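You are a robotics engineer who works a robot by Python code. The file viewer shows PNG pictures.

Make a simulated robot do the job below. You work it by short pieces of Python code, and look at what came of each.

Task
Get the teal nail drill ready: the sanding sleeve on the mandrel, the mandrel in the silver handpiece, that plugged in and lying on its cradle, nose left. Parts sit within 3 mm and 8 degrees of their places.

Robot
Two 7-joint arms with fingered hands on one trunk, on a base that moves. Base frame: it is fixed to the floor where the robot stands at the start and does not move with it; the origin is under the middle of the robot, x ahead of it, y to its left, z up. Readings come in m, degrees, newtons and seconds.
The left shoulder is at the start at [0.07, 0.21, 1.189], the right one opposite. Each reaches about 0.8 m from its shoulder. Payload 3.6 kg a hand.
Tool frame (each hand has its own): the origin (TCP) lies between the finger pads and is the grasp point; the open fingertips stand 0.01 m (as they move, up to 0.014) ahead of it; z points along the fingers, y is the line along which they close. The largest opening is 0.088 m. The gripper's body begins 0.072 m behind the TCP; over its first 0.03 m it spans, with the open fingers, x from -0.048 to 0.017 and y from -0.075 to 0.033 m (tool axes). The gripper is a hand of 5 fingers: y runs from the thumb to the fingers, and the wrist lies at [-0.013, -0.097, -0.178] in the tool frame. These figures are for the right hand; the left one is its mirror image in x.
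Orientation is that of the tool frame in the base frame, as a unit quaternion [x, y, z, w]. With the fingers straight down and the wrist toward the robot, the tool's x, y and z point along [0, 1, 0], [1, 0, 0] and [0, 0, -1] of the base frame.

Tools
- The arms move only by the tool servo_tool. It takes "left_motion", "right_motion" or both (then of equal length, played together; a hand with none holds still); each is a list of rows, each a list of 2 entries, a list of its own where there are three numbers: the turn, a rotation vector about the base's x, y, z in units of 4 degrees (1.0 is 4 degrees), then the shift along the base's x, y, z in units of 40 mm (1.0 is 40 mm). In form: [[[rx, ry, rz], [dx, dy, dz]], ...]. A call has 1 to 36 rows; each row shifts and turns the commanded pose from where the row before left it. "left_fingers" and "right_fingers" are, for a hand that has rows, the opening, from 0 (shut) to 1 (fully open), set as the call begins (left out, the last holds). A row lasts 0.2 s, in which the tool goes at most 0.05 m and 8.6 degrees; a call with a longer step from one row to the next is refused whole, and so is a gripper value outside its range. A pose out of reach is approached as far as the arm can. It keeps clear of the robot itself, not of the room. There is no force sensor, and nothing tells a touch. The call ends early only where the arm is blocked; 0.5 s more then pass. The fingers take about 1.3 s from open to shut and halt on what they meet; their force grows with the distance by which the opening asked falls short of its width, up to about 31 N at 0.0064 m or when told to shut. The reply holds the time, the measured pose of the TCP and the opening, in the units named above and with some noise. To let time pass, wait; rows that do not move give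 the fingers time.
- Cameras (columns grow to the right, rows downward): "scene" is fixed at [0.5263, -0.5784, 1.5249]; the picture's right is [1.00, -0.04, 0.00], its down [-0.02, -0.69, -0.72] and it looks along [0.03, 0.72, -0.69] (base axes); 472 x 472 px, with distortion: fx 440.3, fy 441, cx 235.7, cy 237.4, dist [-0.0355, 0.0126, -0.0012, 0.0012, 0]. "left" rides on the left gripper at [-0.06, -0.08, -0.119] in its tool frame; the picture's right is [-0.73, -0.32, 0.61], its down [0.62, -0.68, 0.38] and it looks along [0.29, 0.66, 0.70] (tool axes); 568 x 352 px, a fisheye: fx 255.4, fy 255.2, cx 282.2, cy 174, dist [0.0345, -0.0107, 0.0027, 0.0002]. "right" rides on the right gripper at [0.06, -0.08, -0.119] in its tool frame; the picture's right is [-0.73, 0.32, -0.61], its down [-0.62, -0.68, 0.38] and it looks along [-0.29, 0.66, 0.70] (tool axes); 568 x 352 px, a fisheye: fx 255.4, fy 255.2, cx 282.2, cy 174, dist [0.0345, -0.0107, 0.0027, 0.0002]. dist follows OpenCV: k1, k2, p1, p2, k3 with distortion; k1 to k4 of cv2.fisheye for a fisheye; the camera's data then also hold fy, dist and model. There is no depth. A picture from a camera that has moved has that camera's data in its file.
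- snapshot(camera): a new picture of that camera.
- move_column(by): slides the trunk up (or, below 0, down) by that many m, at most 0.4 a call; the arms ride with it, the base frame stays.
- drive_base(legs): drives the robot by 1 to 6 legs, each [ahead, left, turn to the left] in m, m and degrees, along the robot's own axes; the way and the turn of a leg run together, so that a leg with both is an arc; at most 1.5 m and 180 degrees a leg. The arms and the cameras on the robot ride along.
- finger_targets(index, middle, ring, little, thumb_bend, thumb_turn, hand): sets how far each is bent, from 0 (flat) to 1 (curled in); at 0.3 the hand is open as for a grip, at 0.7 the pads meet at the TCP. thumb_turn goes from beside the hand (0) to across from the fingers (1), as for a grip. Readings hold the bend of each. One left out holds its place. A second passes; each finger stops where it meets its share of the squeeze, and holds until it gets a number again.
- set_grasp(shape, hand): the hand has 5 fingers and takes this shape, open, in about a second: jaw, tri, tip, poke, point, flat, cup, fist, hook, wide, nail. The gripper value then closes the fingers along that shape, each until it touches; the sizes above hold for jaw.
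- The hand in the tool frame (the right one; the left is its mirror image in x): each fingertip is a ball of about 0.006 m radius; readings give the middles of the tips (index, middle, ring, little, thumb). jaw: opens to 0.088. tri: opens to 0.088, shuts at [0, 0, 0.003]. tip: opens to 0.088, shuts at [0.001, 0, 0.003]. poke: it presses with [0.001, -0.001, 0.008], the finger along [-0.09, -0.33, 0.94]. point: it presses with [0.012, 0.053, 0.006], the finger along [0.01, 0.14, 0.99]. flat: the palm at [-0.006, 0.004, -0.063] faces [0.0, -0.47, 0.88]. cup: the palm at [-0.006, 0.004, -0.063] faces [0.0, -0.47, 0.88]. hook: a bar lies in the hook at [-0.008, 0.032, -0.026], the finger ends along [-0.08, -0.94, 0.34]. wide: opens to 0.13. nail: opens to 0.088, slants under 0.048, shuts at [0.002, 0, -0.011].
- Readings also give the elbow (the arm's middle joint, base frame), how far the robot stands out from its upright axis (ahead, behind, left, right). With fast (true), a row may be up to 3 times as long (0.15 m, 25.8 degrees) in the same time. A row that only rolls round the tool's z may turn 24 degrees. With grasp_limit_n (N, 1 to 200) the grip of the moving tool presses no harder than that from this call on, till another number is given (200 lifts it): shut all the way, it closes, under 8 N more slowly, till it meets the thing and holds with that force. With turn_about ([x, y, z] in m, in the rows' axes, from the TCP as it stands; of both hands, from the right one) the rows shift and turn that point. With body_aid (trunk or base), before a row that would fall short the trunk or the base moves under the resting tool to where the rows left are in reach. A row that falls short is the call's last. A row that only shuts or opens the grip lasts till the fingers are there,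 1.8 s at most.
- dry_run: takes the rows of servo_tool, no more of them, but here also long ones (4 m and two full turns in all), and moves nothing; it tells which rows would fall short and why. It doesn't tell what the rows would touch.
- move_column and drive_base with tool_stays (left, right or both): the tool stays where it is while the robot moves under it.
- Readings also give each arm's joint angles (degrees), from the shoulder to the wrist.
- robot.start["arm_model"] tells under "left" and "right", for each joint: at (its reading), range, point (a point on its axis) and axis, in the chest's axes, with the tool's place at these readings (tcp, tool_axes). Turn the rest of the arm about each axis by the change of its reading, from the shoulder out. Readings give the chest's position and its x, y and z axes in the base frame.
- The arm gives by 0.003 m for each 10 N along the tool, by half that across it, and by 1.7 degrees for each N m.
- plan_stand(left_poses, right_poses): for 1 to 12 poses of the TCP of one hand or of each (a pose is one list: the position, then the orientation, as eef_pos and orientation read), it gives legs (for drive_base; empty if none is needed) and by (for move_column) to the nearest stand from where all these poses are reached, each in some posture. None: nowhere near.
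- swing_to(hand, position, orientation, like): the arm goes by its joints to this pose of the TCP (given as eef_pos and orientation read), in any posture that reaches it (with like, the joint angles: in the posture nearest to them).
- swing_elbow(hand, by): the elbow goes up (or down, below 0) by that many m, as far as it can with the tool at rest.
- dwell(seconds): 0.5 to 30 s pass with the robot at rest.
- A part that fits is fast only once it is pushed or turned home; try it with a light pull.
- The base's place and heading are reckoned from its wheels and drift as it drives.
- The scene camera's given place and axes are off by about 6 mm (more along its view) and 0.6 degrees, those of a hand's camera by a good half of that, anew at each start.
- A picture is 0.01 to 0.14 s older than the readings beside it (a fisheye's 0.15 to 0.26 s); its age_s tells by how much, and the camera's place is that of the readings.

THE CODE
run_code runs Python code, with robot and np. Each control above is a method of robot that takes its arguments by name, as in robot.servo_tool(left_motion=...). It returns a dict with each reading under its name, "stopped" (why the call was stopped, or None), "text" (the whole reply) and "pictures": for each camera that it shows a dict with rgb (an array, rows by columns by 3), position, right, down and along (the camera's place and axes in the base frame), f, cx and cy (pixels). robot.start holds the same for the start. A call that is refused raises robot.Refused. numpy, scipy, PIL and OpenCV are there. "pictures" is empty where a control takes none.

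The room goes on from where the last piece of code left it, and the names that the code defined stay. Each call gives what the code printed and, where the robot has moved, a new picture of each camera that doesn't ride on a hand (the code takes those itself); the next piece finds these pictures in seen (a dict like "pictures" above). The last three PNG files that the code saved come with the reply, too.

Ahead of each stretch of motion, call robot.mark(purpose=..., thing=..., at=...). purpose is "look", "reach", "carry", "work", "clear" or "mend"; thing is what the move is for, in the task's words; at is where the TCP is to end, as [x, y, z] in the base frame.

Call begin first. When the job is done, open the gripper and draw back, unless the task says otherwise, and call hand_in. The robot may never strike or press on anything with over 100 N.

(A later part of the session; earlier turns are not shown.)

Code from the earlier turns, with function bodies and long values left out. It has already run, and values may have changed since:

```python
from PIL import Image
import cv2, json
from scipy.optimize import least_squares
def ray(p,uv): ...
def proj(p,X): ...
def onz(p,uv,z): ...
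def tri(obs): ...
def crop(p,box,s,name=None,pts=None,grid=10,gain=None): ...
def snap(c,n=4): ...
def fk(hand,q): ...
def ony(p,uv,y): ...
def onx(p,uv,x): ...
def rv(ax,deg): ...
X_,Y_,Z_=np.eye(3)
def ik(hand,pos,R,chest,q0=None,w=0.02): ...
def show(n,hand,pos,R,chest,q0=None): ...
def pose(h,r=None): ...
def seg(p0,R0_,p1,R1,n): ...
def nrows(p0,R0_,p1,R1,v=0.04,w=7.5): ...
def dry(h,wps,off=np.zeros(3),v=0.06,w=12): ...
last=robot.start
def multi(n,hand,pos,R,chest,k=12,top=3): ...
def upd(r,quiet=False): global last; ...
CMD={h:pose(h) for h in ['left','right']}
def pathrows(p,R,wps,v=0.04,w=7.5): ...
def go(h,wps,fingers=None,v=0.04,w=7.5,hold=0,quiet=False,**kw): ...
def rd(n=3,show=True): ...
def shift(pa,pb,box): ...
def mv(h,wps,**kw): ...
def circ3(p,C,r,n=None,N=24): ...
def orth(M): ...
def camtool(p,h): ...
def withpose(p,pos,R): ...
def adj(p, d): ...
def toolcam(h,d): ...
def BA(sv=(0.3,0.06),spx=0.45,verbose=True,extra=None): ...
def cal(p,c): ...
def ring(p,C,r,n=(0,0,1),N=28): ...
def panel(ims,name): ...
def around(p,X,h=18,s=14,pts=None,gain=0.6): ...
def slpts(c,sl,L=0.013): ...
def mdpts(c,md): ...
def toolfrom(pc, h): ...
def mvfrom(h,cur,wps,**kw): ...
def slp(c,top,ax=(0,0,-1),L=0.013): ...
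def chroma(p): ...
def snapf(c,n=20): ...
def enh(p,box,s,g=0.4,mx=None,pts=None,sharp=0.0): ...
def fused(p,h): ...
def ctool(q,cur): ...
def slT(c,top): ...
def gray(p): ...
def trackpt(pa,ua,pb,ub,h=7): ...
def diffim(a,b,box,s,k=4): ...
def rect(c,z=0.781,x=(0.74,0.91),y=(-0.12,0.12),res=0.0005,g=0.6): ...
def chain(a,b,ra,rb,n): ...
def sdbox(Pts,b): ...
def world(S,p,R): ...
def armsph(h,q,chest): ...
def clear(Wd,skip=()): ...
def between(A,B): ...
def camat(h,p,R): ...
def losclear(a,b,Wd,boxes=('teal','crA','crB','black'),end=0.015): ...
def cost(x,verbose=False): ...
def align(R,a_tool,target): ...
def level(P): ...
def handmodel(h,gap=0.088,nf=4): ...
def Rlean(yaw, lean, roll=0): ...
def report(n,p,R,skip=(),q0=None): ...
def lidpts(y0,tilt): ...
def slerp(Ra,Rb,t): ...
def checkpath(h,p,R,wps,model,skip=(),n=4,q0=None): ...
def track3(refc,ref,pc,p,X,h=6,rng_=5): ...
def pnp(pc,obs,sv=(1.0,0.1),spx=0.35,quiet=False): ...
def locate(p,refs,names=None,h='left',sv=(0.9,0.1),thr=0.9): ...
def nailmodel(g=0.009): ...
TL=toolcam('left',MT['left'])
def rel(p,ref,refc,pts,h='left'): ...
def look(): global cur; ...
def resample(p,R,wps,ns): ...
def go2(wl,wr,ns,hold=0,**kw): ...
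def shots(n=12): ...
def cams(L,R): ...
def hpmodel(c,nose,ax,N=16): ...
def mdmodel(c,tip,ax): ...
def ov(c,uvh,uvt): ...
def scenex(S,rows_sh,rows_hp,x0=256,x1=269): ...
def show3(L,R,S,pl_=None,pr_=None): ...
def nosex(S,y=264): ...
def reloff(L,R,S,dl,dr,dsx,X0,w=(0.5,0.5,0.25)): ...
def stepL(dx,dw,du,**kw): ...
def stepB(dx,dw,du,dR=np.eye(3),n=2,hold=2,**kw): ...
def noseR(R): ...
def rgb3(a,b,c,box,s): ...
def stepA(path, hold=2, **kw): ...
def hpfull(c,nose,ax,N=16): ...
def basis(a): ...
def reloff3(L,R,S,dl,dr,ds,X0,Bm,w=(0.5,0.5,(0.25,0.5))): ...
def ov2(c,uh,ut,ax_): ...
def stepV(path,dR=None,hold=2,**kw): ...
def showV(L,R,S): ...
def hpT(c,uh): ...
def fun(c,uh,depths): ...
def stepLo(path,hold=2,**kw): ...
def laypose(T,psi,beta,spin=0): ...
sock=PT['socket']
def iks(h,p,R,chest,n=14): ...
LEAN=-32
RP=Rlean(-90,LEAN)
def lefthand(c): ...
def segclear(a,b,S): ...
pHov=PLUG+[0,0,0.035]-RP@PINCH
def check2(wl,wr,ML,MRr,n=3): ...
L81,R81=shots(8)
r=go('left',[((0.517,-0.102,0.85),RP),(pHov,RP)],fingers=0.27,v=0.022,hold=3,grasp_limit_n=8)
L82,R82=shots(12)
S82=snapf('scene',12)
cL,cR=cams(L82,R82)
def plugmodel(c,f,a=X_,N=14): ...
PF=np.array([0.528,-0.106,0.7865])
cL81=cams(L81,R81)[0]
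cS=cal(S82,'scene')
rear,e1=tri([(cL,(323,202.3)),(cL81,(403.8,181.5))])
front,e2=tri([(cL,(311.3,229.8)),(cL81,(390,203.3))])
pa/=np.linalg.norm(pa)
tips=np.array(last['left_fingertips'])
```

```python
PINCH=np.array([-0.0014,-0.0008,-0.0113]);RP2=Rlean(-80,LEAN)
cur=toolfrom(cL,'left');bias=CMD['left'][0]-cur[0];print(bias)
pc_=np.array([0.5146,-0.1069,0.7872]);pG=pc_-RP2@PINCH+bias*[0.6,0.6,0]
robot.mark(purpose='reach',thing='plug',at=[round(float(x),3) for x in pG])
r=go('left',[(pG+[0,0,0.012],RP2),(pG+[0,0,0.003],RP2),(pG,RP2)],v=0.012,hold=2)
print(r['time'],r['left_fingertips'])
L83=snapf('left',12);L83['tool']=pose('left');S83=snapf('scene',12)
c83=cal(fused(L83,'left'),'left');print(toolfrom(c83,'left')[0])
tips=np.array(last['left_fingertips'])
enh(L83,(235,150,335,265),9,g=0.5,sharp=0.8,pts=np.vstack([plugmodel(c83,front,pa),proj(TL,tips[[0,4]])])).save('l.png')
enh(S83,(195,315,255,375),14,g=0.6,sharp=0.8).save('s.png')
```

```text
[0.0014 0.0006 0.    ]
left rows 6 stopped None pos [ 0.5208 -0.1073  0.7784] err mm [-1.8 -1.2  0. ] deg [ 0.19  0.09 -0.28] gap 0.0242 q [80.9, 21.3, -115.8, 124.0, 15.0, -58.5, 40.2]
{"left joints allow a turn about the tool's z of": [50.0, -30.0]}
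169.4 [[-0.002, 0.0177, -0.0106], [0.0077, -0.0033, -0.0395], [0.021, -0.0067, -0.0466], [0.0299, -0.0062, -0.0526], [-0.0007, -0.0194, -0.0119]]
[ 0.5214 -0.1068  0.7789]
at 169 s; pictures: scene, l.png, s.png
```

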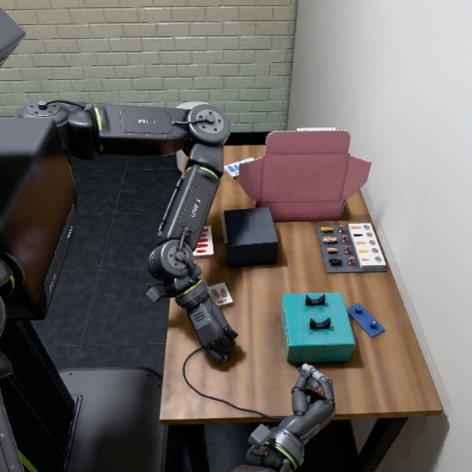

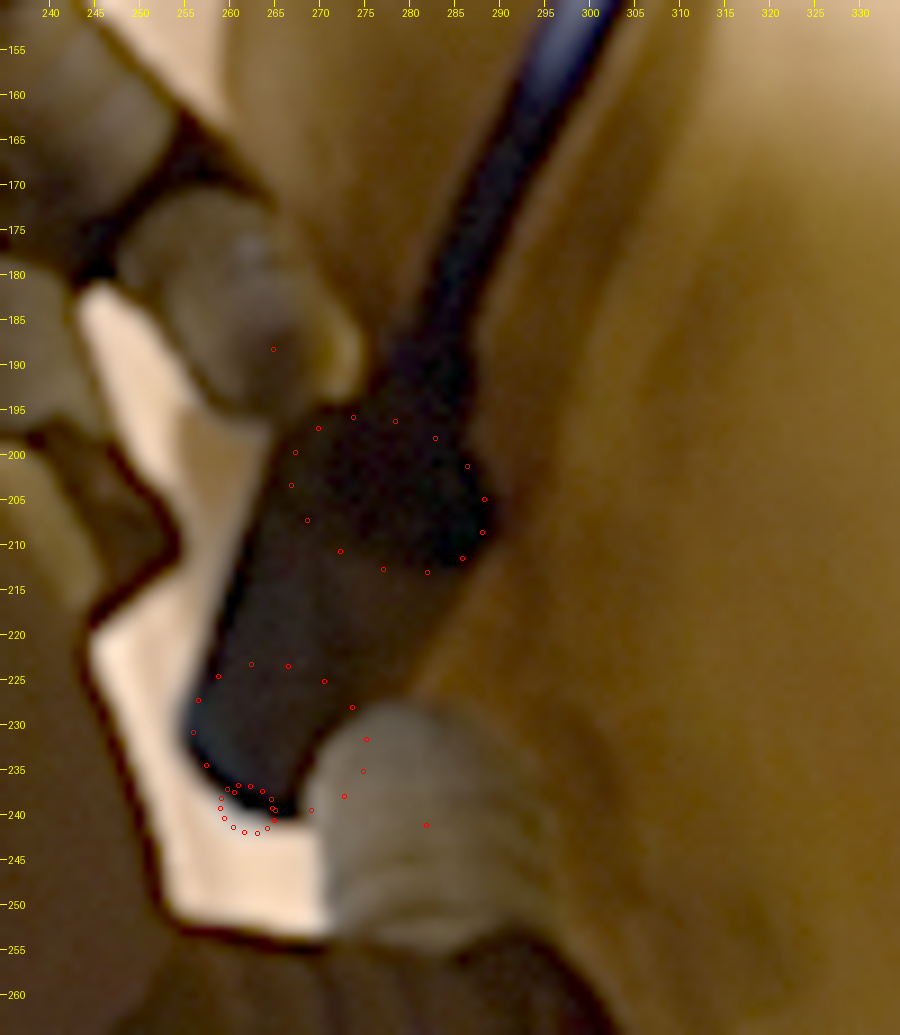

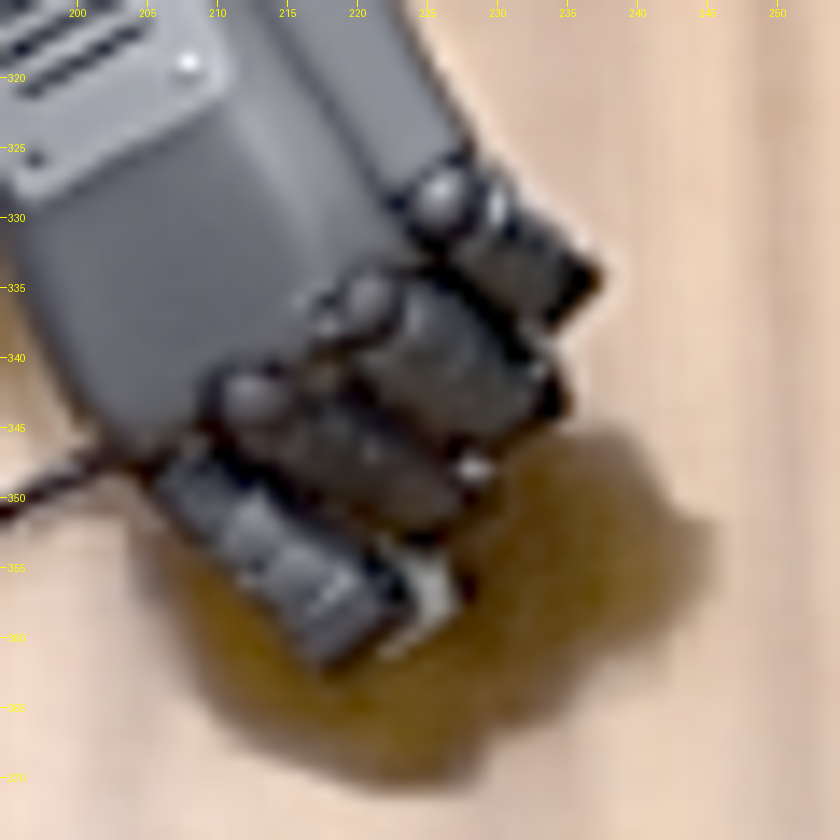

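```python
r=go('left',[(pG+[0,0,-0.0008],RP2)],fingers=0.0,hold=4,grasp_limit_n=6)
print(r['time'],r['left_fingertips'])
L84=snapf('left',10);L84['tool']=pose('left')
c84=cal(fused(L84,'left'),'left');print(toolfrom(c84,'left')[0])
tips=np.array(last['left_fingertips'])
enh(L84,(235,150,335,265),9,g=0.5,sharp=0.8,pts=np.vstack([plugmodel(c84,front,pa),proj(TL,tips[[0,4]])])).save('l.png')
```

```text
left rows 5 stopped None pos [ 0.5214 -0.1066  0.7789] err mm [-1.2 -0.5  1.3] deg [ 0.29  0.21 -0.24] gap 0.0136 q [80.8, 21.3, -115.8, 124.0, 14.9, -58.5, 40.2]
{"left joints allow a turn about the tool's z of": [50.0, -30.0]}
171.2 [[-0.0027, 0.0118, -0.0115], [0.0078, -0.0036, -0.0455], [0.022, -0.0059, -0.0521], [0.031, -0.006, -0.0563], [-0.003, -0.0136, -0.0126]]
[ 0.5211 -0.1057  0.7779]
at 171 s; pictures: scene, l.png
```

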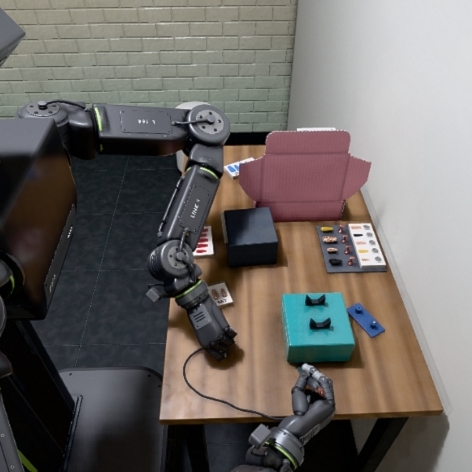

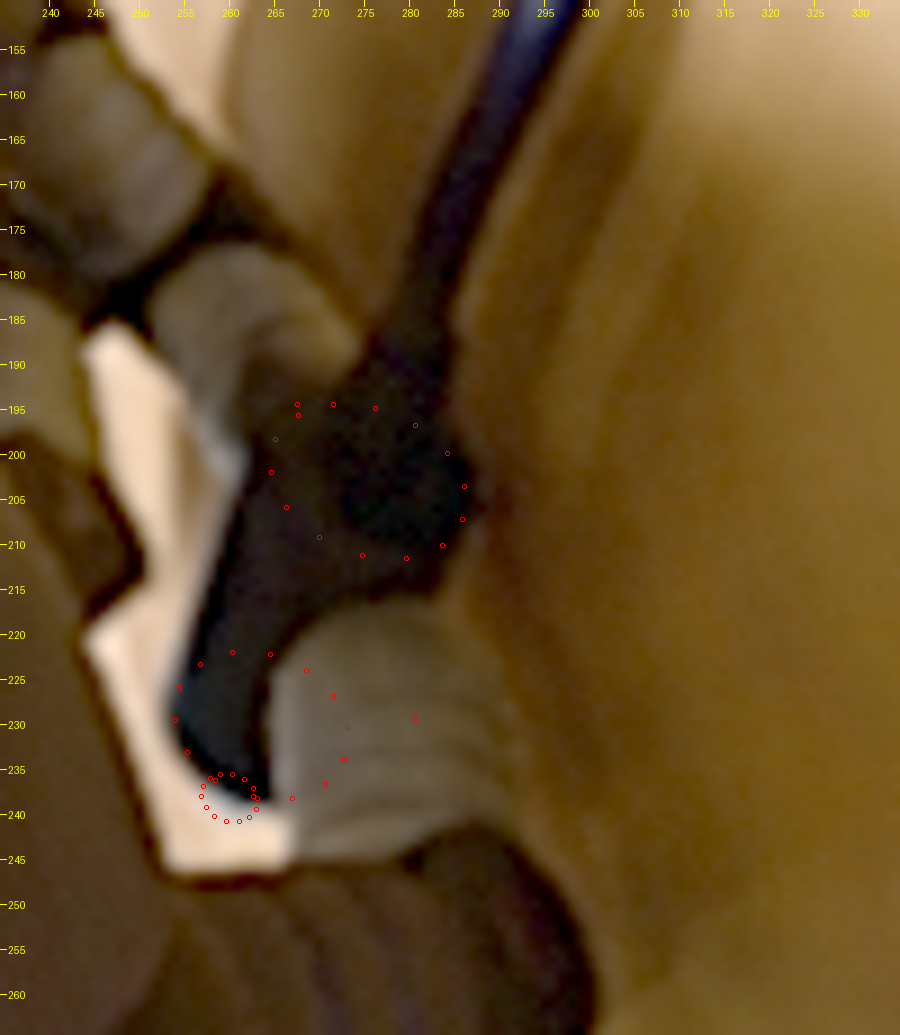

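```python
p84,R84=toolfrom(c84,'left')
frontT=R84.T@(front-p84);plugT=R84.T@pa;pinT=frontT+0.009*plugT;print(frontT,plugT)
RI=align(RP,plugT,X_)
sockE=np.array([0.6325,-0.1203,0.8108])
pI=sockE-0.012*X_-RI@pinT+[0.001,0.0005,0.0005]
robot.mark(purpose='carry',thing='plug to the socket',at=[round(float(x),3) for x in pI])
p0,R0=CMD['left']
rows,p_,R_=resample(p0,R0,[(p0+[0,0,0.016],R0),(p0+[0.012,-0.002,0.026],slerp(R0,RI,0.2)),(pI-[0.015,0,-0.001],RI),(pI,RI)],[2,1,3,2])
r=robot.servo_tool(left_motion=rows+[[[0,0,0],[0,0,0]]]*2);upd(r,True);CMD['left']=(p_,R_)
print(r['time'],r['stopped'],pose('left')[0]-p_,r['left_finger_gap'],r['left_fingertips'],r['left_joint angles'])
L85,R85=shots(12);S85=snapf('scene',12)
cL,cR=cams(L85,R85);cS=cal(S85,'scene');pL,RLm=toolfrom(cL,'left');f_=pL+RLm@frontT;a_=RLm@plugT
enh(L85,(225,160,335,300),7,g=0.5,sharp=0.8,pts=np.vstack([plugmodel(cL,f_,a_),proj(cL,sockE)])).save('l.png')
enh(R85,(215,275,295,352),12,g=0.6,sharp=0.8,pts=np.vstack([plugmodel(cR,f_,a_),proj(cR,sockE)])).save('r.png')
enh(S85,(245,315,305,365),16,g=0.6,sharp=0.8,pts=np.vstack([plugmodel(cS,f_,a_),proj(cS,sockE)])).save('s.png')
```

```text
[ 0.014   0.0002 -0.0021] [0.8497 0.0148 0.5271]
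173.9 None [-0.0013  0.0002 -0.0013] 0.0111 [[-0.002, 0.0109, -0.011], [0.0066, -0.0031, -0.0449], [0.0211, -0.0049, -0.052], [0.031, -0.006, -0.0563], [-0.0029, -0.0134, -0.0109]] [91.7, 20.1, -118.2, 109.9, 29.3, -34.6, 27.9]
at 174 s; pictures: scene, l.png, r.png, s.png
```

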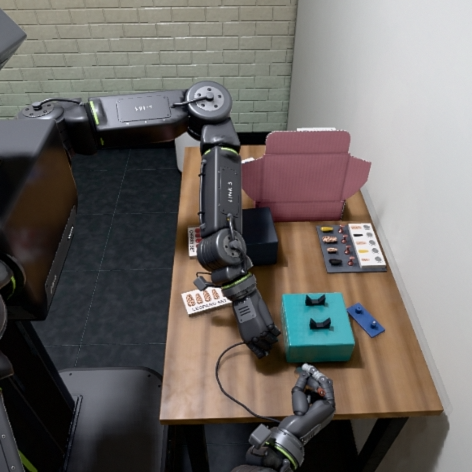

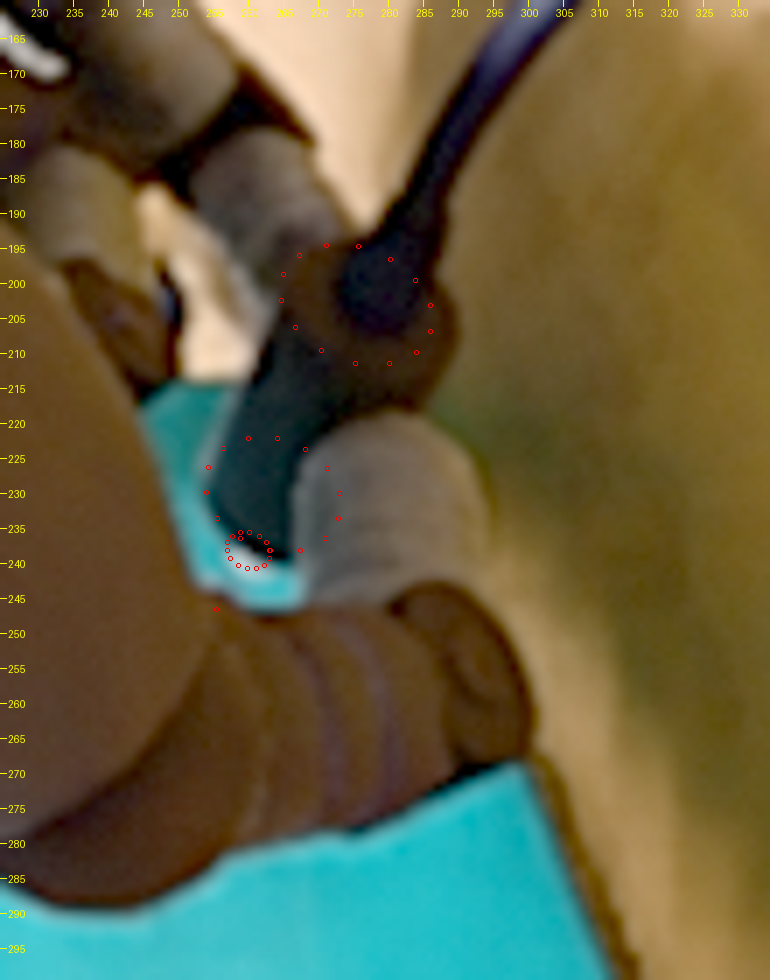

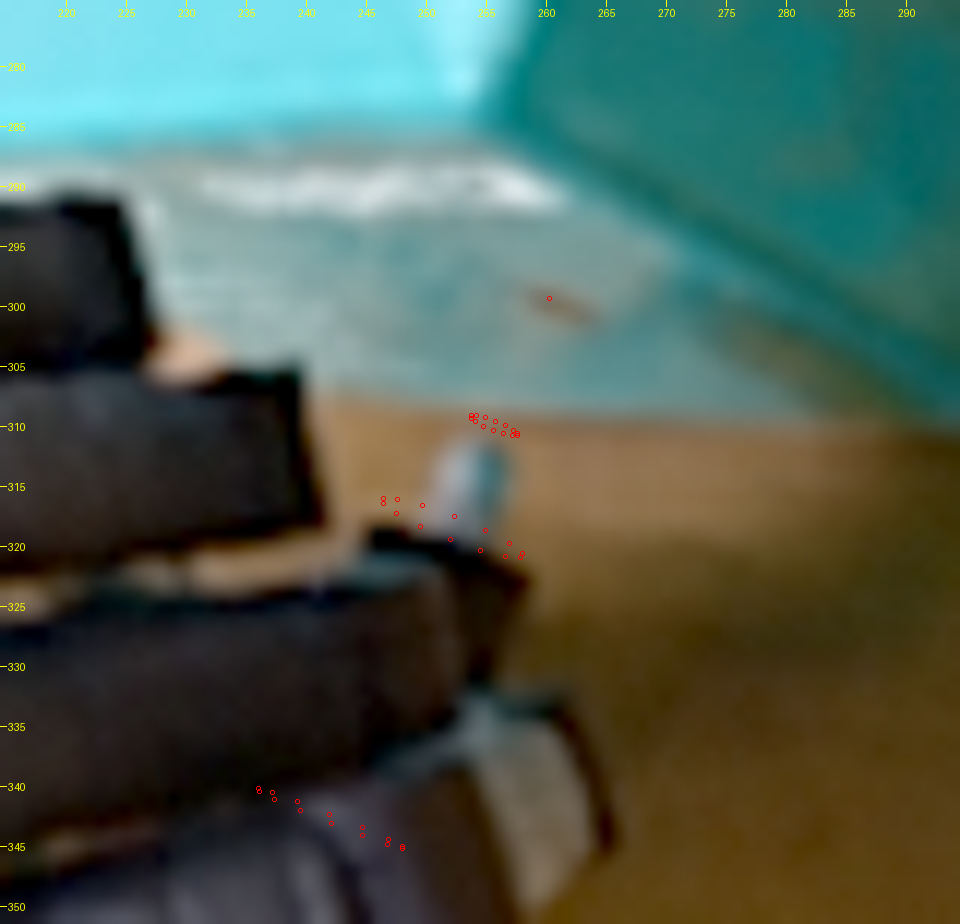

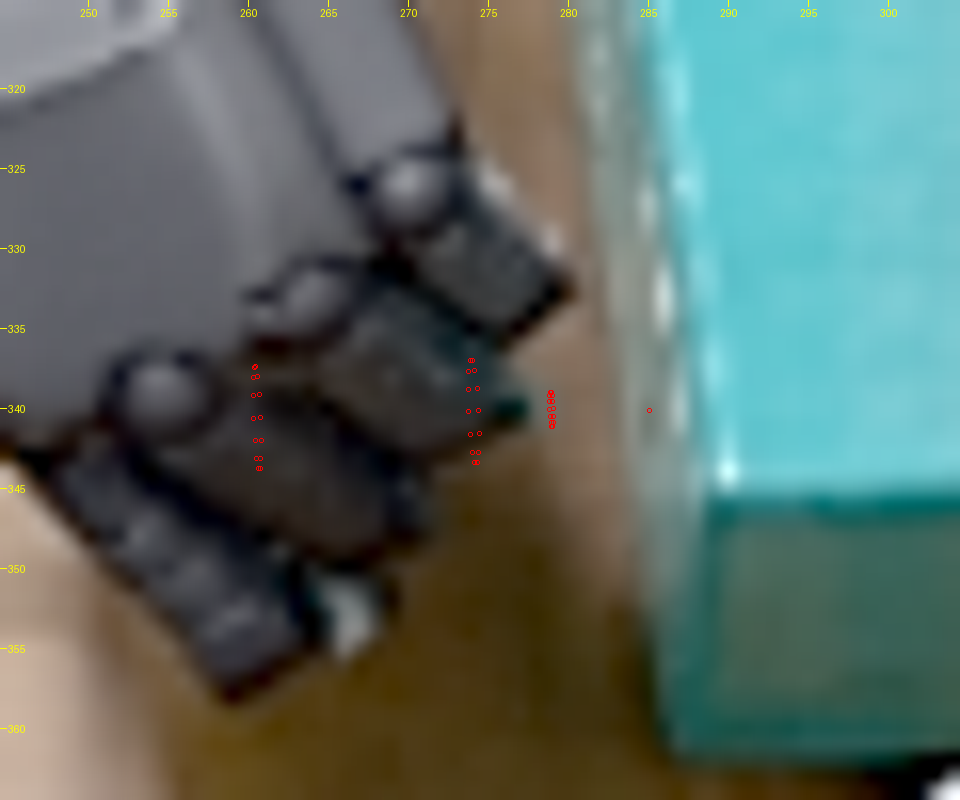

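```python
def facemap(p,c,x0=0.6325,res=0.0003):
    ys=np.arange(-0.025,-0.158,-res);zs=np.arange(0.848,0.775,-res)
    Y,Z=np.meshgrid(ys,zs);P=np.stack([np.full(Y.size,x0),Y.ravel(),Z.ravel()],1)
    uv=proj(c,P).reshape(*Y.shape,2).astype(np.float32)
    return cv2.remap(p['f32'].astype(np.float32),uv[...,0],uv[...,1],cv2.INTER_CUBIC),ys,zs
cL82=cams(L82,R82)[0]
F81,ys,zs=facemap(L81,cL81);F82,_,_=facemap(L82,cL82);F85,_,_=facemap(L85,cL);F83,_,_=facemap(L83,c83)
def up(F,s=1.25): 
    F=np.clip(F/np.percentile(F,99),0,1)**0.8*255;return Image.fromarray(F.astype(np.uint8)).resize((int(F.shape[1]*s),int(F.shape[0]*s)),Image.BICUBIC)
a,b,c,d=up(F81),up(F82),up(F83),up(F85);Wd=Image.new('RGB',(a.width*2,a.height*2))
for i,im in enumerate((a,b,c,d)): Wd.paste(im,((i%2)*a.width,(i//2)*a.height))
Wd.save('s.png')
crop(L85,(130,100,430,352),4,'l.png',grid=20,gain=0.6)
```

```text
at 174 s; pictures: s.png, l.png
```

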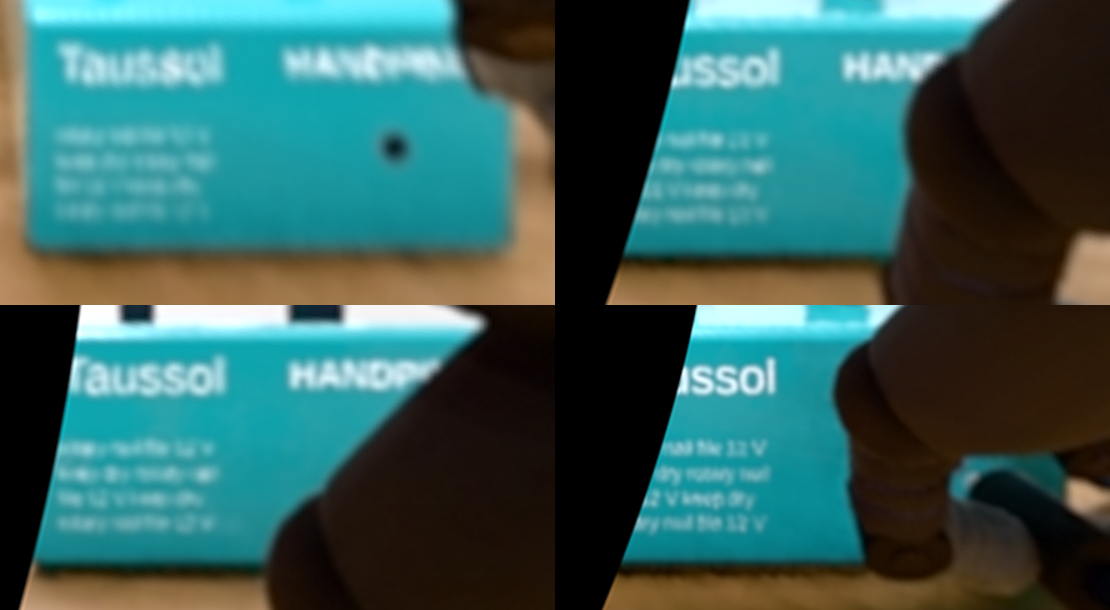

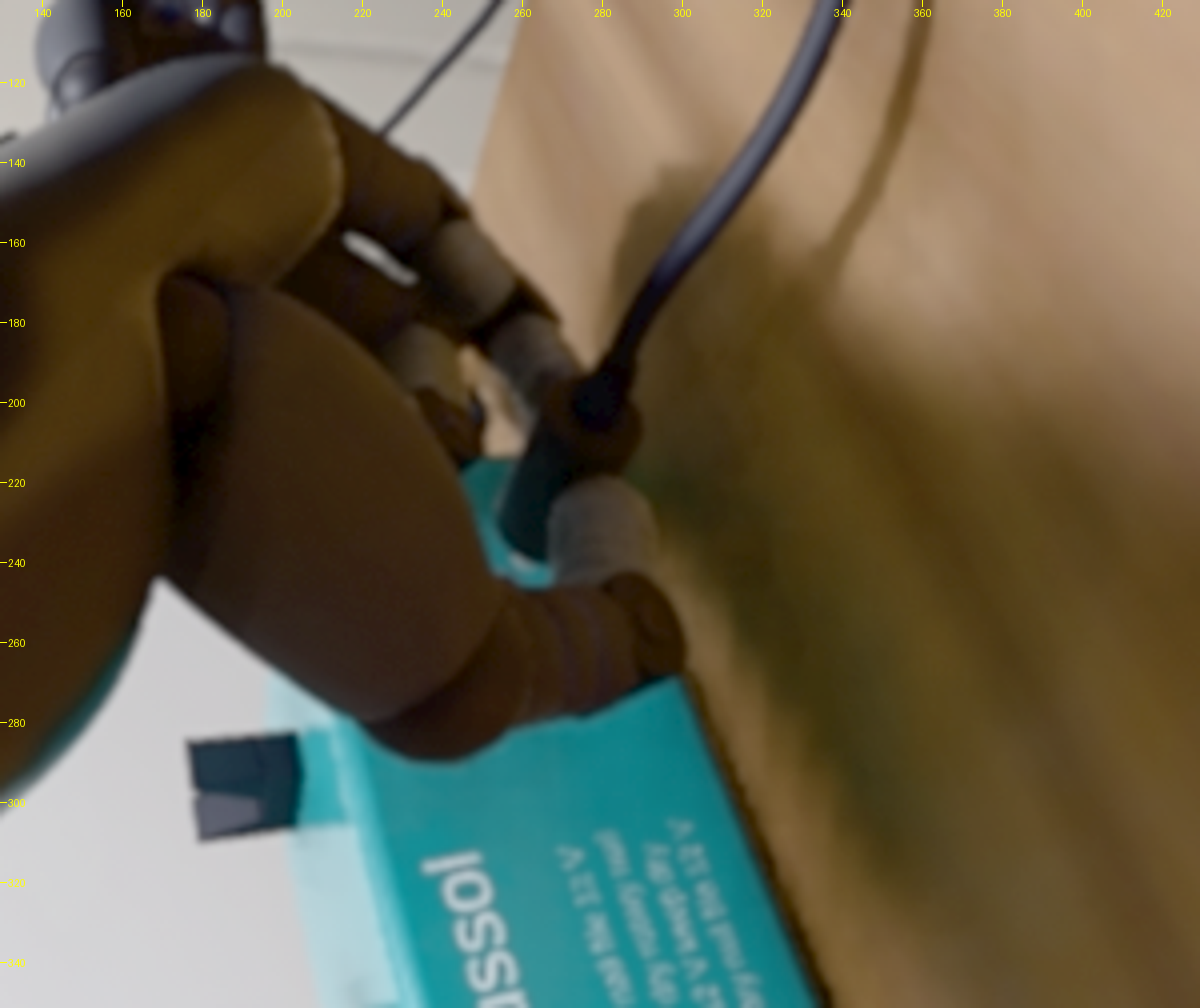

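```python
def reg(F,Fref=F81,box=(105,25,190,190),blur=2.5):
    g=cv2.GaussianBlur(F[...,0],(0,0),blur);h=Fref[...,0];x0,y0,x1,y1=box
    hp=lambda a:a-cv2.GaussianBlur(a,(0,0),9)
    T=hp(g)[y0:y1,x0:x1];res=cv2.matchTemplate(hp(h)[y0-18:y1+18,x0-18:x1+18],T,cv2.TM_CCOEFF_NORMED)
    y,x=np.unravel_index(res.argmax(),res.shape);sub=lambda a,b,c:0.5*(a-c)/(a-2*b+c)
    return x-18+sub(*res[y,x-1:x+2]),y-18+sub(*res[y-1:y+2,x]),res.max()
g=F81[...,1][100:135,298:333];w_=np.clip(np.median(g)-g-25,0,None);sy=(w_*np.arange(100,135)[:,None]).sum()/w_.sum();sx=(w_*np.arange(298,333)[None]).sum()/w_.sum()
def sockL(L,c):
    F,_,_=facemap(L,c);dx,dy,cc=reg(F,box=(125,35,188,188));S_=np.array([0.6325,-0.025-0.0003*(sx-dx),0.848-0.0003*(sy-dy)]);print('reg',round(dx,1),round(dy,1),round(cc,2),S_);return S_
SL=sockL(L85,cL);uS=proj(cL,SL);print(uS)
def plugfit(L,c,uf,ur):
    # plug axis in the left tool frame from its front and rear face centres, the axis passing between the two tips (y fixed)
    out=[]
    for u in(uf,ur):
        o,d=ray(TL,u);out.append((o,d))
    def f(x):
        F=out[0][0]+x[0]*out[0][1];Rr=out[1][0]+x[1]*out[1][1]
        return [(np.linalg.norm(F-Rr)-0.0253)/0.0007,(F[1]-frontT[1])/0.0005,(Rr[1]-(frontT[1]-0.0253*plugT[1]))/0.0004]
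    x=least_squares(f,[0.16,0.14]).x;F=out[0][0]+x[0]*out[0][1];Rr=out[1][0]+x[1]*out[1][1];return F,(F-Rr)/np.linalg.norm(F-Rr)
print(proj(TL,[frontT,frontT-0.0253*plugT,pinT]))
fT,aT=plugfit(L85,cL,(264.0,230.7),(277.8,205.3));print(fT,aT,RLm@aT)
def plugmodel(c,f,a=X_,N=14): return np.vstack([ring(c,f+s*a,r_,a,N) for s,r_ in[(0.008,0.0027),(0,0.0066),(-0.0253,0.0066)]])
tipW=pL+RLm@(fT+0.009*aT)
enh(L85,(240,180,305,255),13,g=0.45,sharp=0.8,pts=np.vstack([plugmodel(TL,fT,aT),uS])).save('l.png')
off=reloff3(L85,R85,S85,uS-proj(cL,tipW),np.array((261.2,300.1))-(254.6,311.2),(7.5,0),sockE-[0.006,0,0],np.eye(3),w=(0.7,0.4,(1.5,99)))
```

```text
reg -0.1 -6.0 0.89 [ 0.6325 -0.1197  0.8109]
[255.5903 247.3313]
[[263.6262 229.9579]
 [275.407  203.0697]
 [260.1    237.9851]]
[ 0.0148  0.0006 -0.0008] [0.874  0.0347 0.4847] [ 0.9984 -0.0205  0.0524]
target-tip mm [12.95 -1.4  -0.95] sd [0.37 0.44 0.34] res [ 0.7 -0.6 -0.5 -0.7 -0.4  0. ]
at 174 s; pictures: l.png
```

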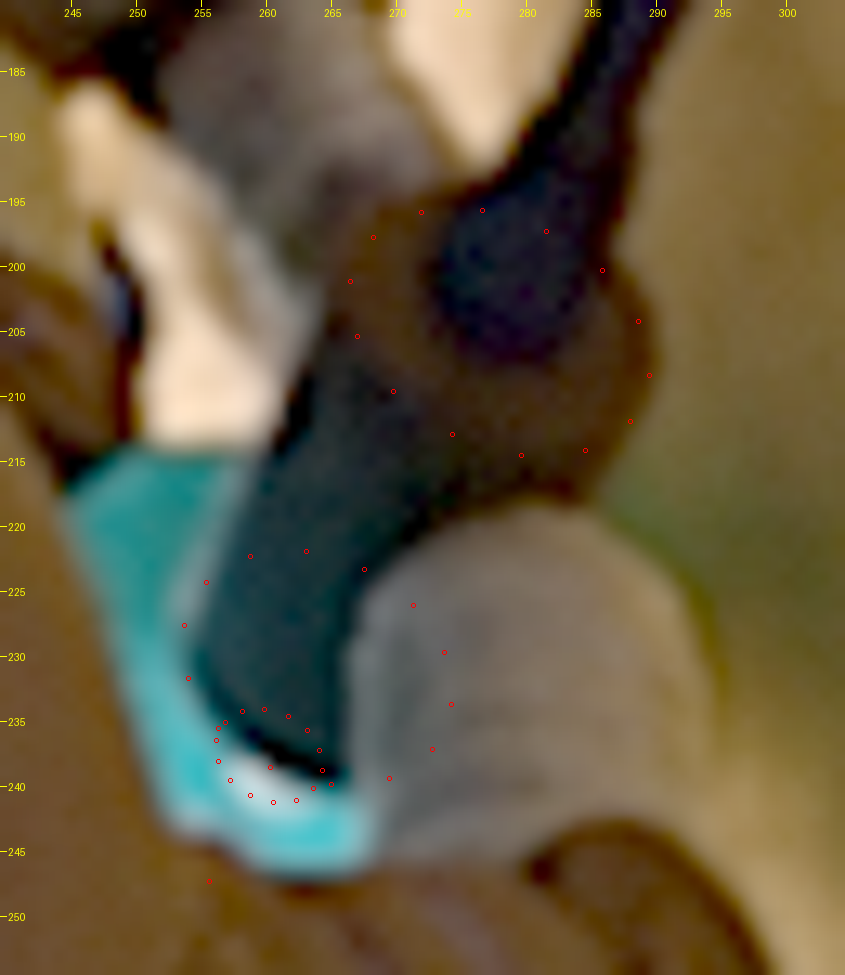

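```python
pinT=fT+0.009*aT
def stepP(path,dR=None,hold=2,**kw):
    pl,Rl=CMD['left'];t=pl+Rl@pinT;Rn=Rl if dR is None else dR@Rl;wl=[]
    for i,d in enumerate(path):
        t=t+np.array(d)/1000;Ri=slerp(Rl,Rn,(i+1)/len(path));wl.append((t-Ri@pinT,Ri))
    rows,p,R=resample(pl,Rl,wl,[1]*len(wl));rows+=[[[0,0,0],[0,0,0]]]*hold
    r=robot.servo_tool(left_motion=rows,**kw);upd(r,True);CMD['left']=(p,R);pm,Rm=pose('left')
    print(r['time'],r['stopped'],'L',pm,'err',np.round((pm-p)*1000,1),'gap',r['left_finger_gap'],r['left_fingertips'][0],r['left_fingertips'][4],'| R gap',r['right_finger_gap'])
    return r
robot.mark(purpose='work',thing='plug into the socket',at=[round(float(x),3) for x in CMD['left'][0]+[0.022,-0.0014,-0.001]])
r=stepP([(6,-1.0,-0.7),(4.3,-0.4,-0.3)],dR=rv(Y_,3.0))
def showP(L,R):
    c=cams(L,R)[0];S_=sockL(L,c);u=proj(c,S_);print('socket px',u)
    panel([enh(L,(240,180,305,255),9,g=0.45,sharp=0.8,pts=np.vstack([plugmodel(TL,fT,aT),u])),enh(R,(235,280,285,340),11,g=0.7,sharp=0.8)],'l.png');return c,u
L86,R86=shots(12);c86,u86=showP(L86,R86)
```

```text
175.3 None L [ 0.6109 -0.1225  0.8008] err [-0.7 -1.4 -1.4] gap 0.0111 [-0.002, 0.0109, -0.011] [-0.0029, -0.0134, -0.0109] | R gap 0.0091
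reg -2.6 -6.0 0.88 [ 0.6325 -0.1204  0.8109]
socket px [257.7907 241.0634]
at 175 s; pictures: scene, l.png
```

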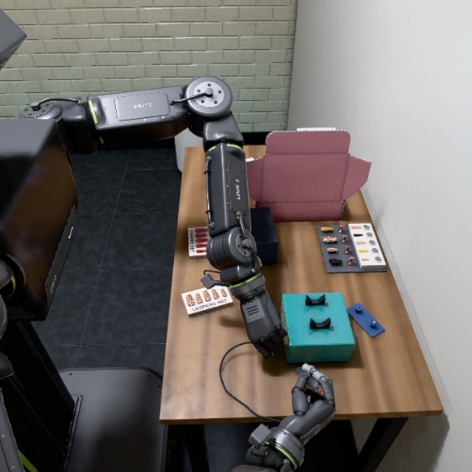

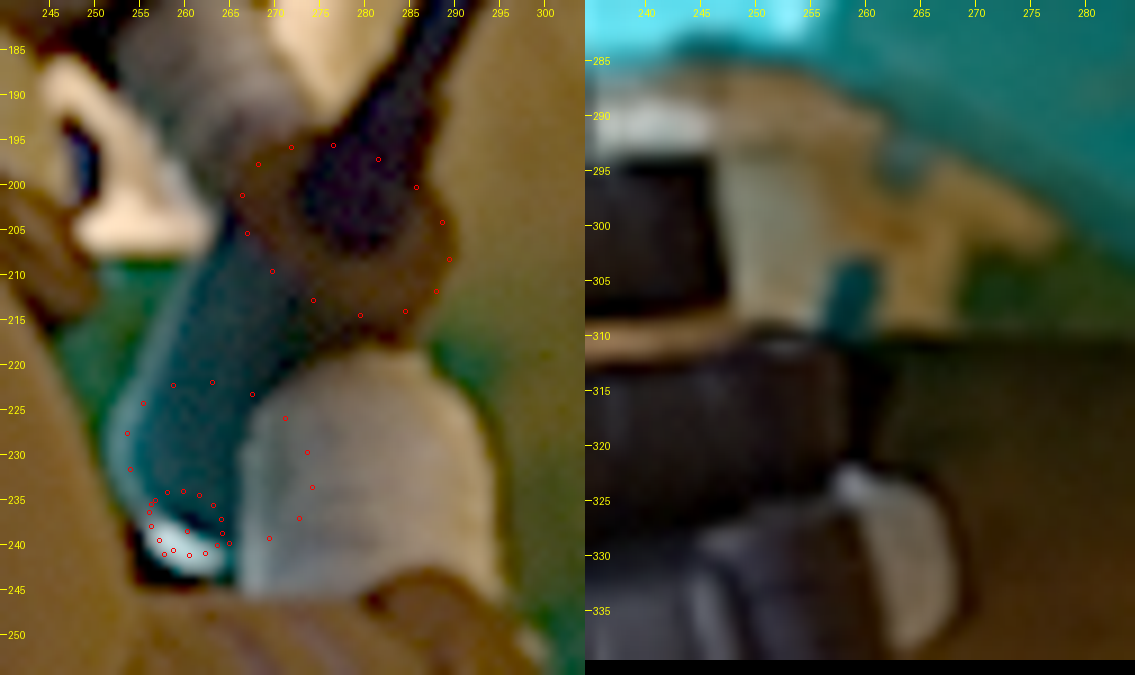

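```python
off=reloff3(L86,R86,S85,u86-np.array((260.2,238.2)),np.array((261.2,300.1))-(259.5,303.1),(0,0),sockE,np.eye(3),w=(0.6,0.4,(99,99)))
o=np.clip(off[1:],-1,1)
r=stepP([(1.5,o[0],o[1]),(2.0,0,0),(2.0,0,0),(1.5,0,0)],grasp_limit_n=10)
L87,R87=shots(10);c87,u87=showP(L87,R87)
panel([enh(R86,(195,255,315,345),5,g=0.7,sharp=0.8),enh(R87,(195,255,315,345),5,g=0.7,sharp=0.8)],'r.png')
```

```text
target-tip mm [ 3.63 -0.43  0.13] sd [0.36 0.38 0.31] res [ 0.8 -0.6 -0.5 -0.8  0.   0. ]
177.2 None L [ 0.6177 -0.1226  0.7994] err [-0.9 -1.  -2.9] gap 0.0101 [-0.0028, 0.01, -0.011] [-0.0035, -0.0116, -0.0121] | R gap 0.0092
reg -2.4 -6.9 0.86 [ 0.6325 -0.1204  0.8106]
socket px [261.1636 236.4986]
at 177 s; pictures: scene, l.png, r.png
```

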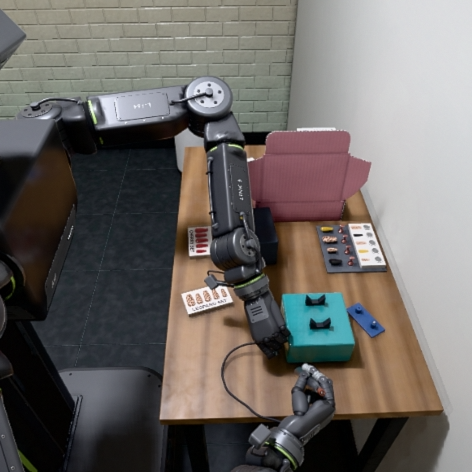

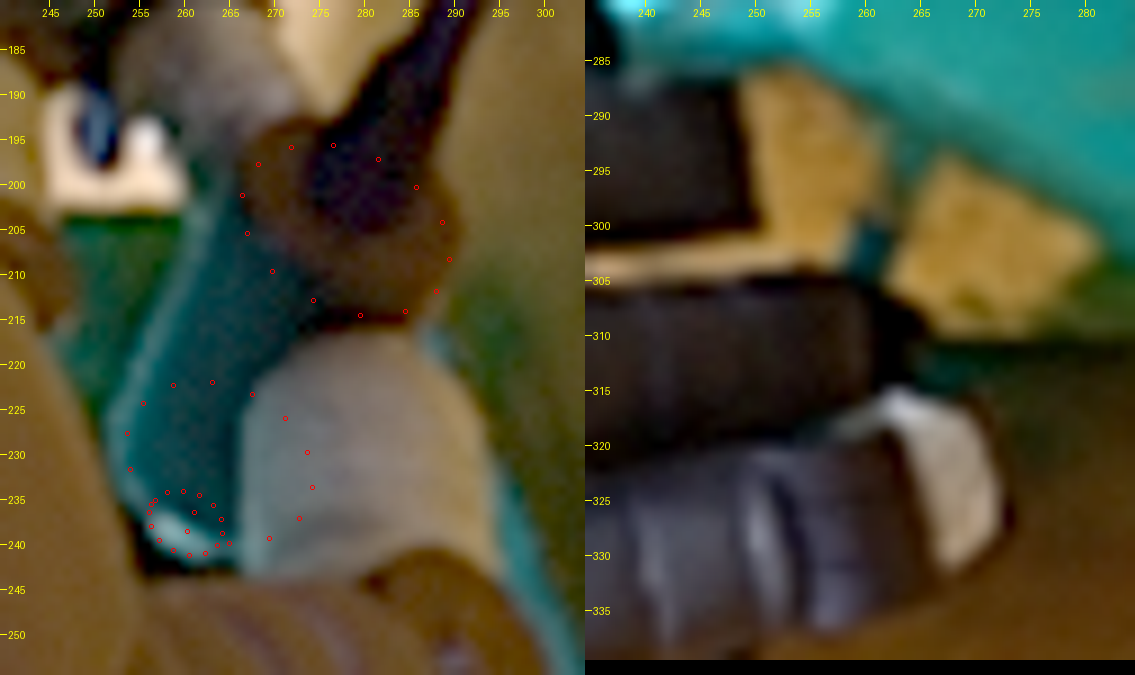

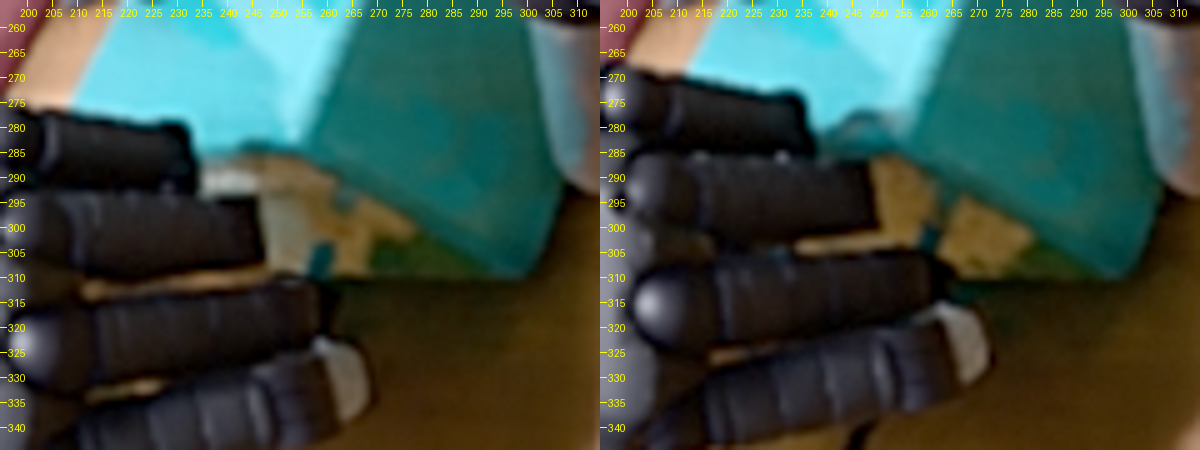

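```python
r=stepP([(2.0,0.2,0.8),(2.0,0,0)])
L88,R88=shots(10);S88=snapf('scene',10);c88,u88=showP(L88,R88)
panel([enh(R87,(195,255,315,345),5,g=0.7,sharp=0.8),enh(R88,(195,255,315,345),5,g=0.7,sharp=0.8)],'r.png')
rgb3(S85,S88,S88,(240,280,365,375),8).save('s.png')
```

```text
178.2 None L [ 0.6192 -0.1226  0.8019] err [-3.4 -1.2 -1.2] gap 0.0104 [-0.0028, 0.01, -0.011] [-0.0035, -0.0116, -0.0121] | R gap 0.0092
reg 0.0 -6.8 0.86 [ 0.6325 -0.1196  0.8106]
socket px [264.1327 234.9919]
at 178 s; pictures: scene, l.png, r.png, s.png
```

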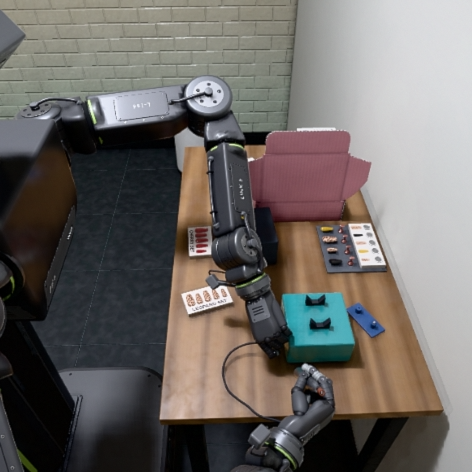

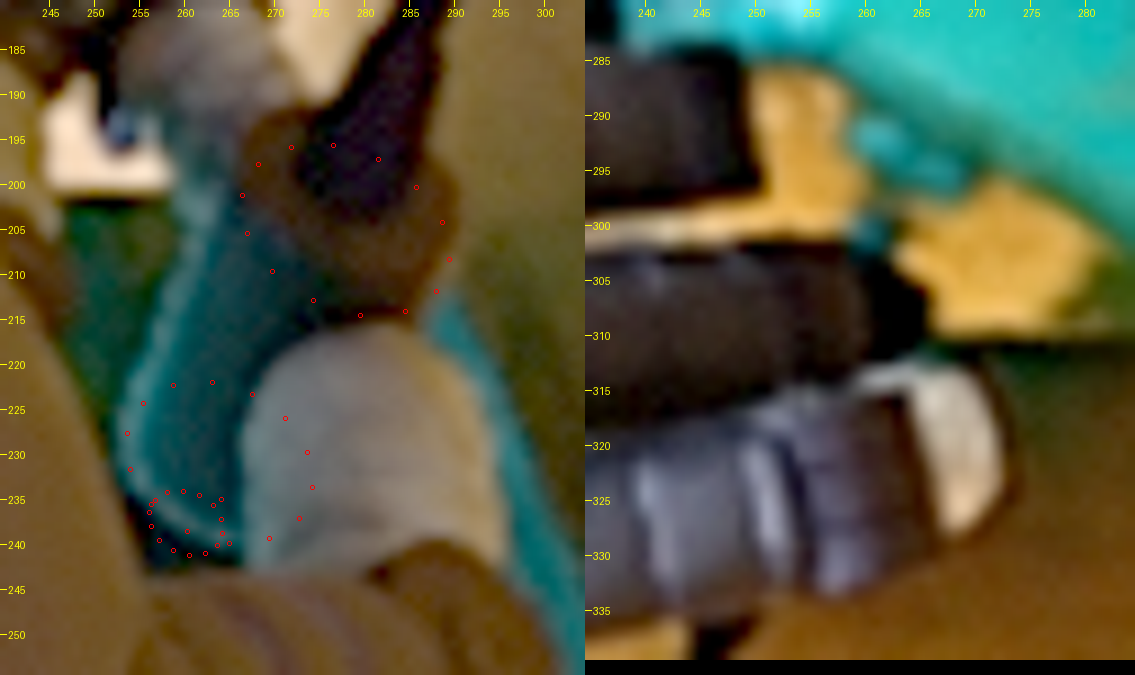

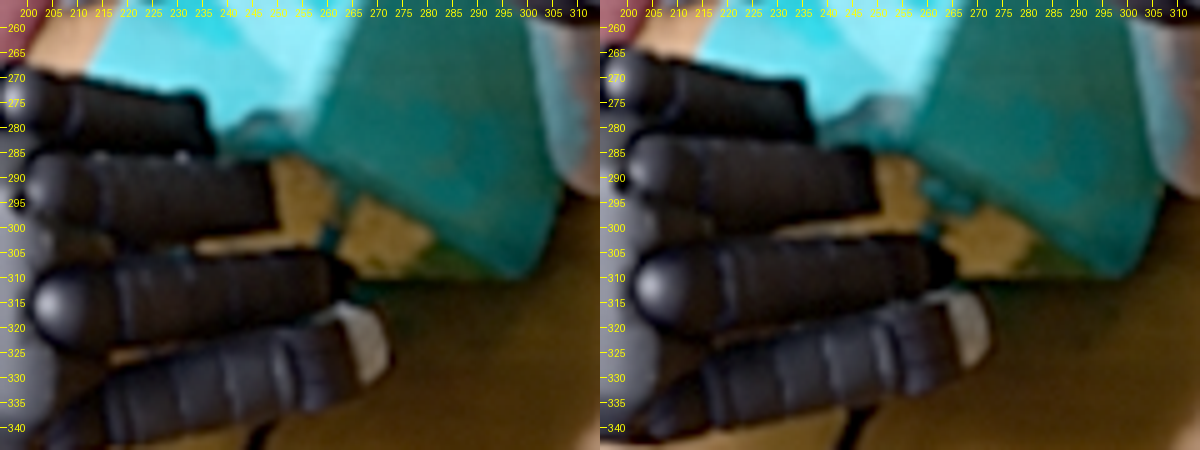

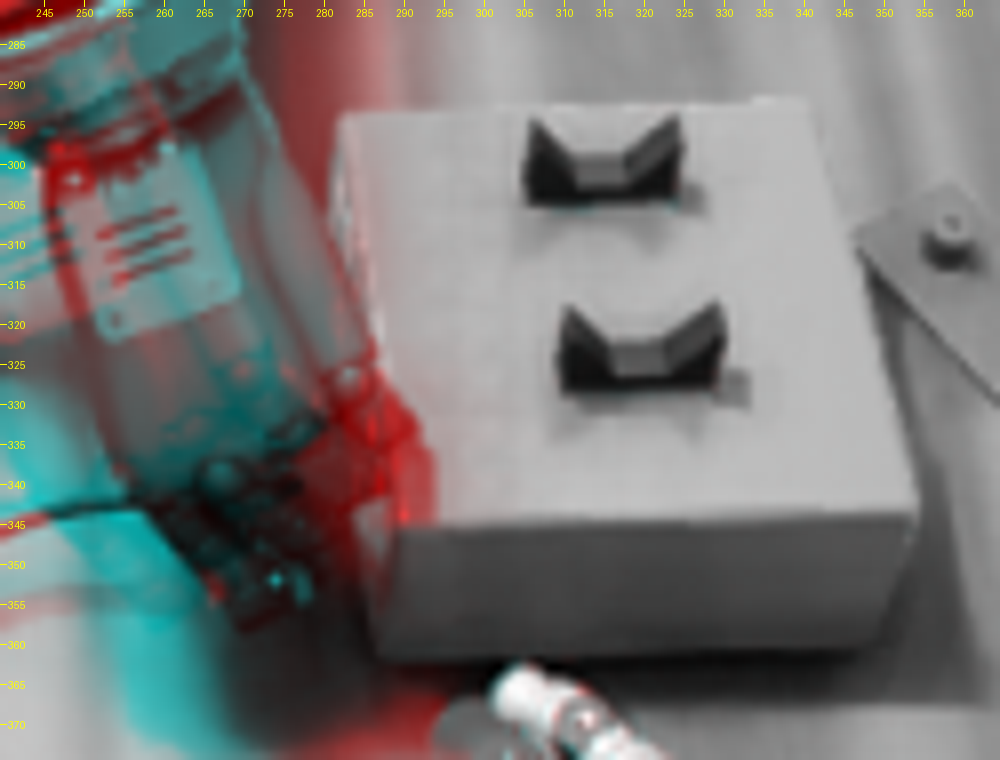

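```python
S88=snapf('scene',24);L88,R88=shots(20)
enh(S88,(260,318,305,365),22,g=0.45,sharp=1.0).save('s.png')
enh(R88,(215,262,285,335),14,g=0.5,sharp=0.8).save('r.png')
enh(L88,(190,150,310,290),7,g=0.4,sharp=0.8).save('l.png')
c88,cR=cams(L88,R88);p_,R_=toolfrom(c88,'left')
# the curled fingers' knuckles, from the picture taken 13 mm before the socket
cL85,cR85=cams(L85,R85);p5,R5=toolfrom(cL85,'left')
for nm,ur,us in[('little',(225.5,292),(280,332.5)),('ring',(239.5,306),(275.5,338.5))]:
    X,e=tri([(cR85,ur),(cS,us)]);Xn=p_+R_@(R5.T@(X-p5));print(nm,X,e,'now',Xn)
```

```text
little [ 0.6193 -0.13    0.851 ] [[-0.2, 0.3], [0.2, 0.0]] now [ 0.6409 -0.1331  0.8504]
ring [ 0.6131 -0.1316  0.8342] [[-0.7, 1.3], [0.7, 0.1]] now [ 0.6338 -0.1346  0.834 ]
at 178 s; pictures: s.png, r.png, l.png
```

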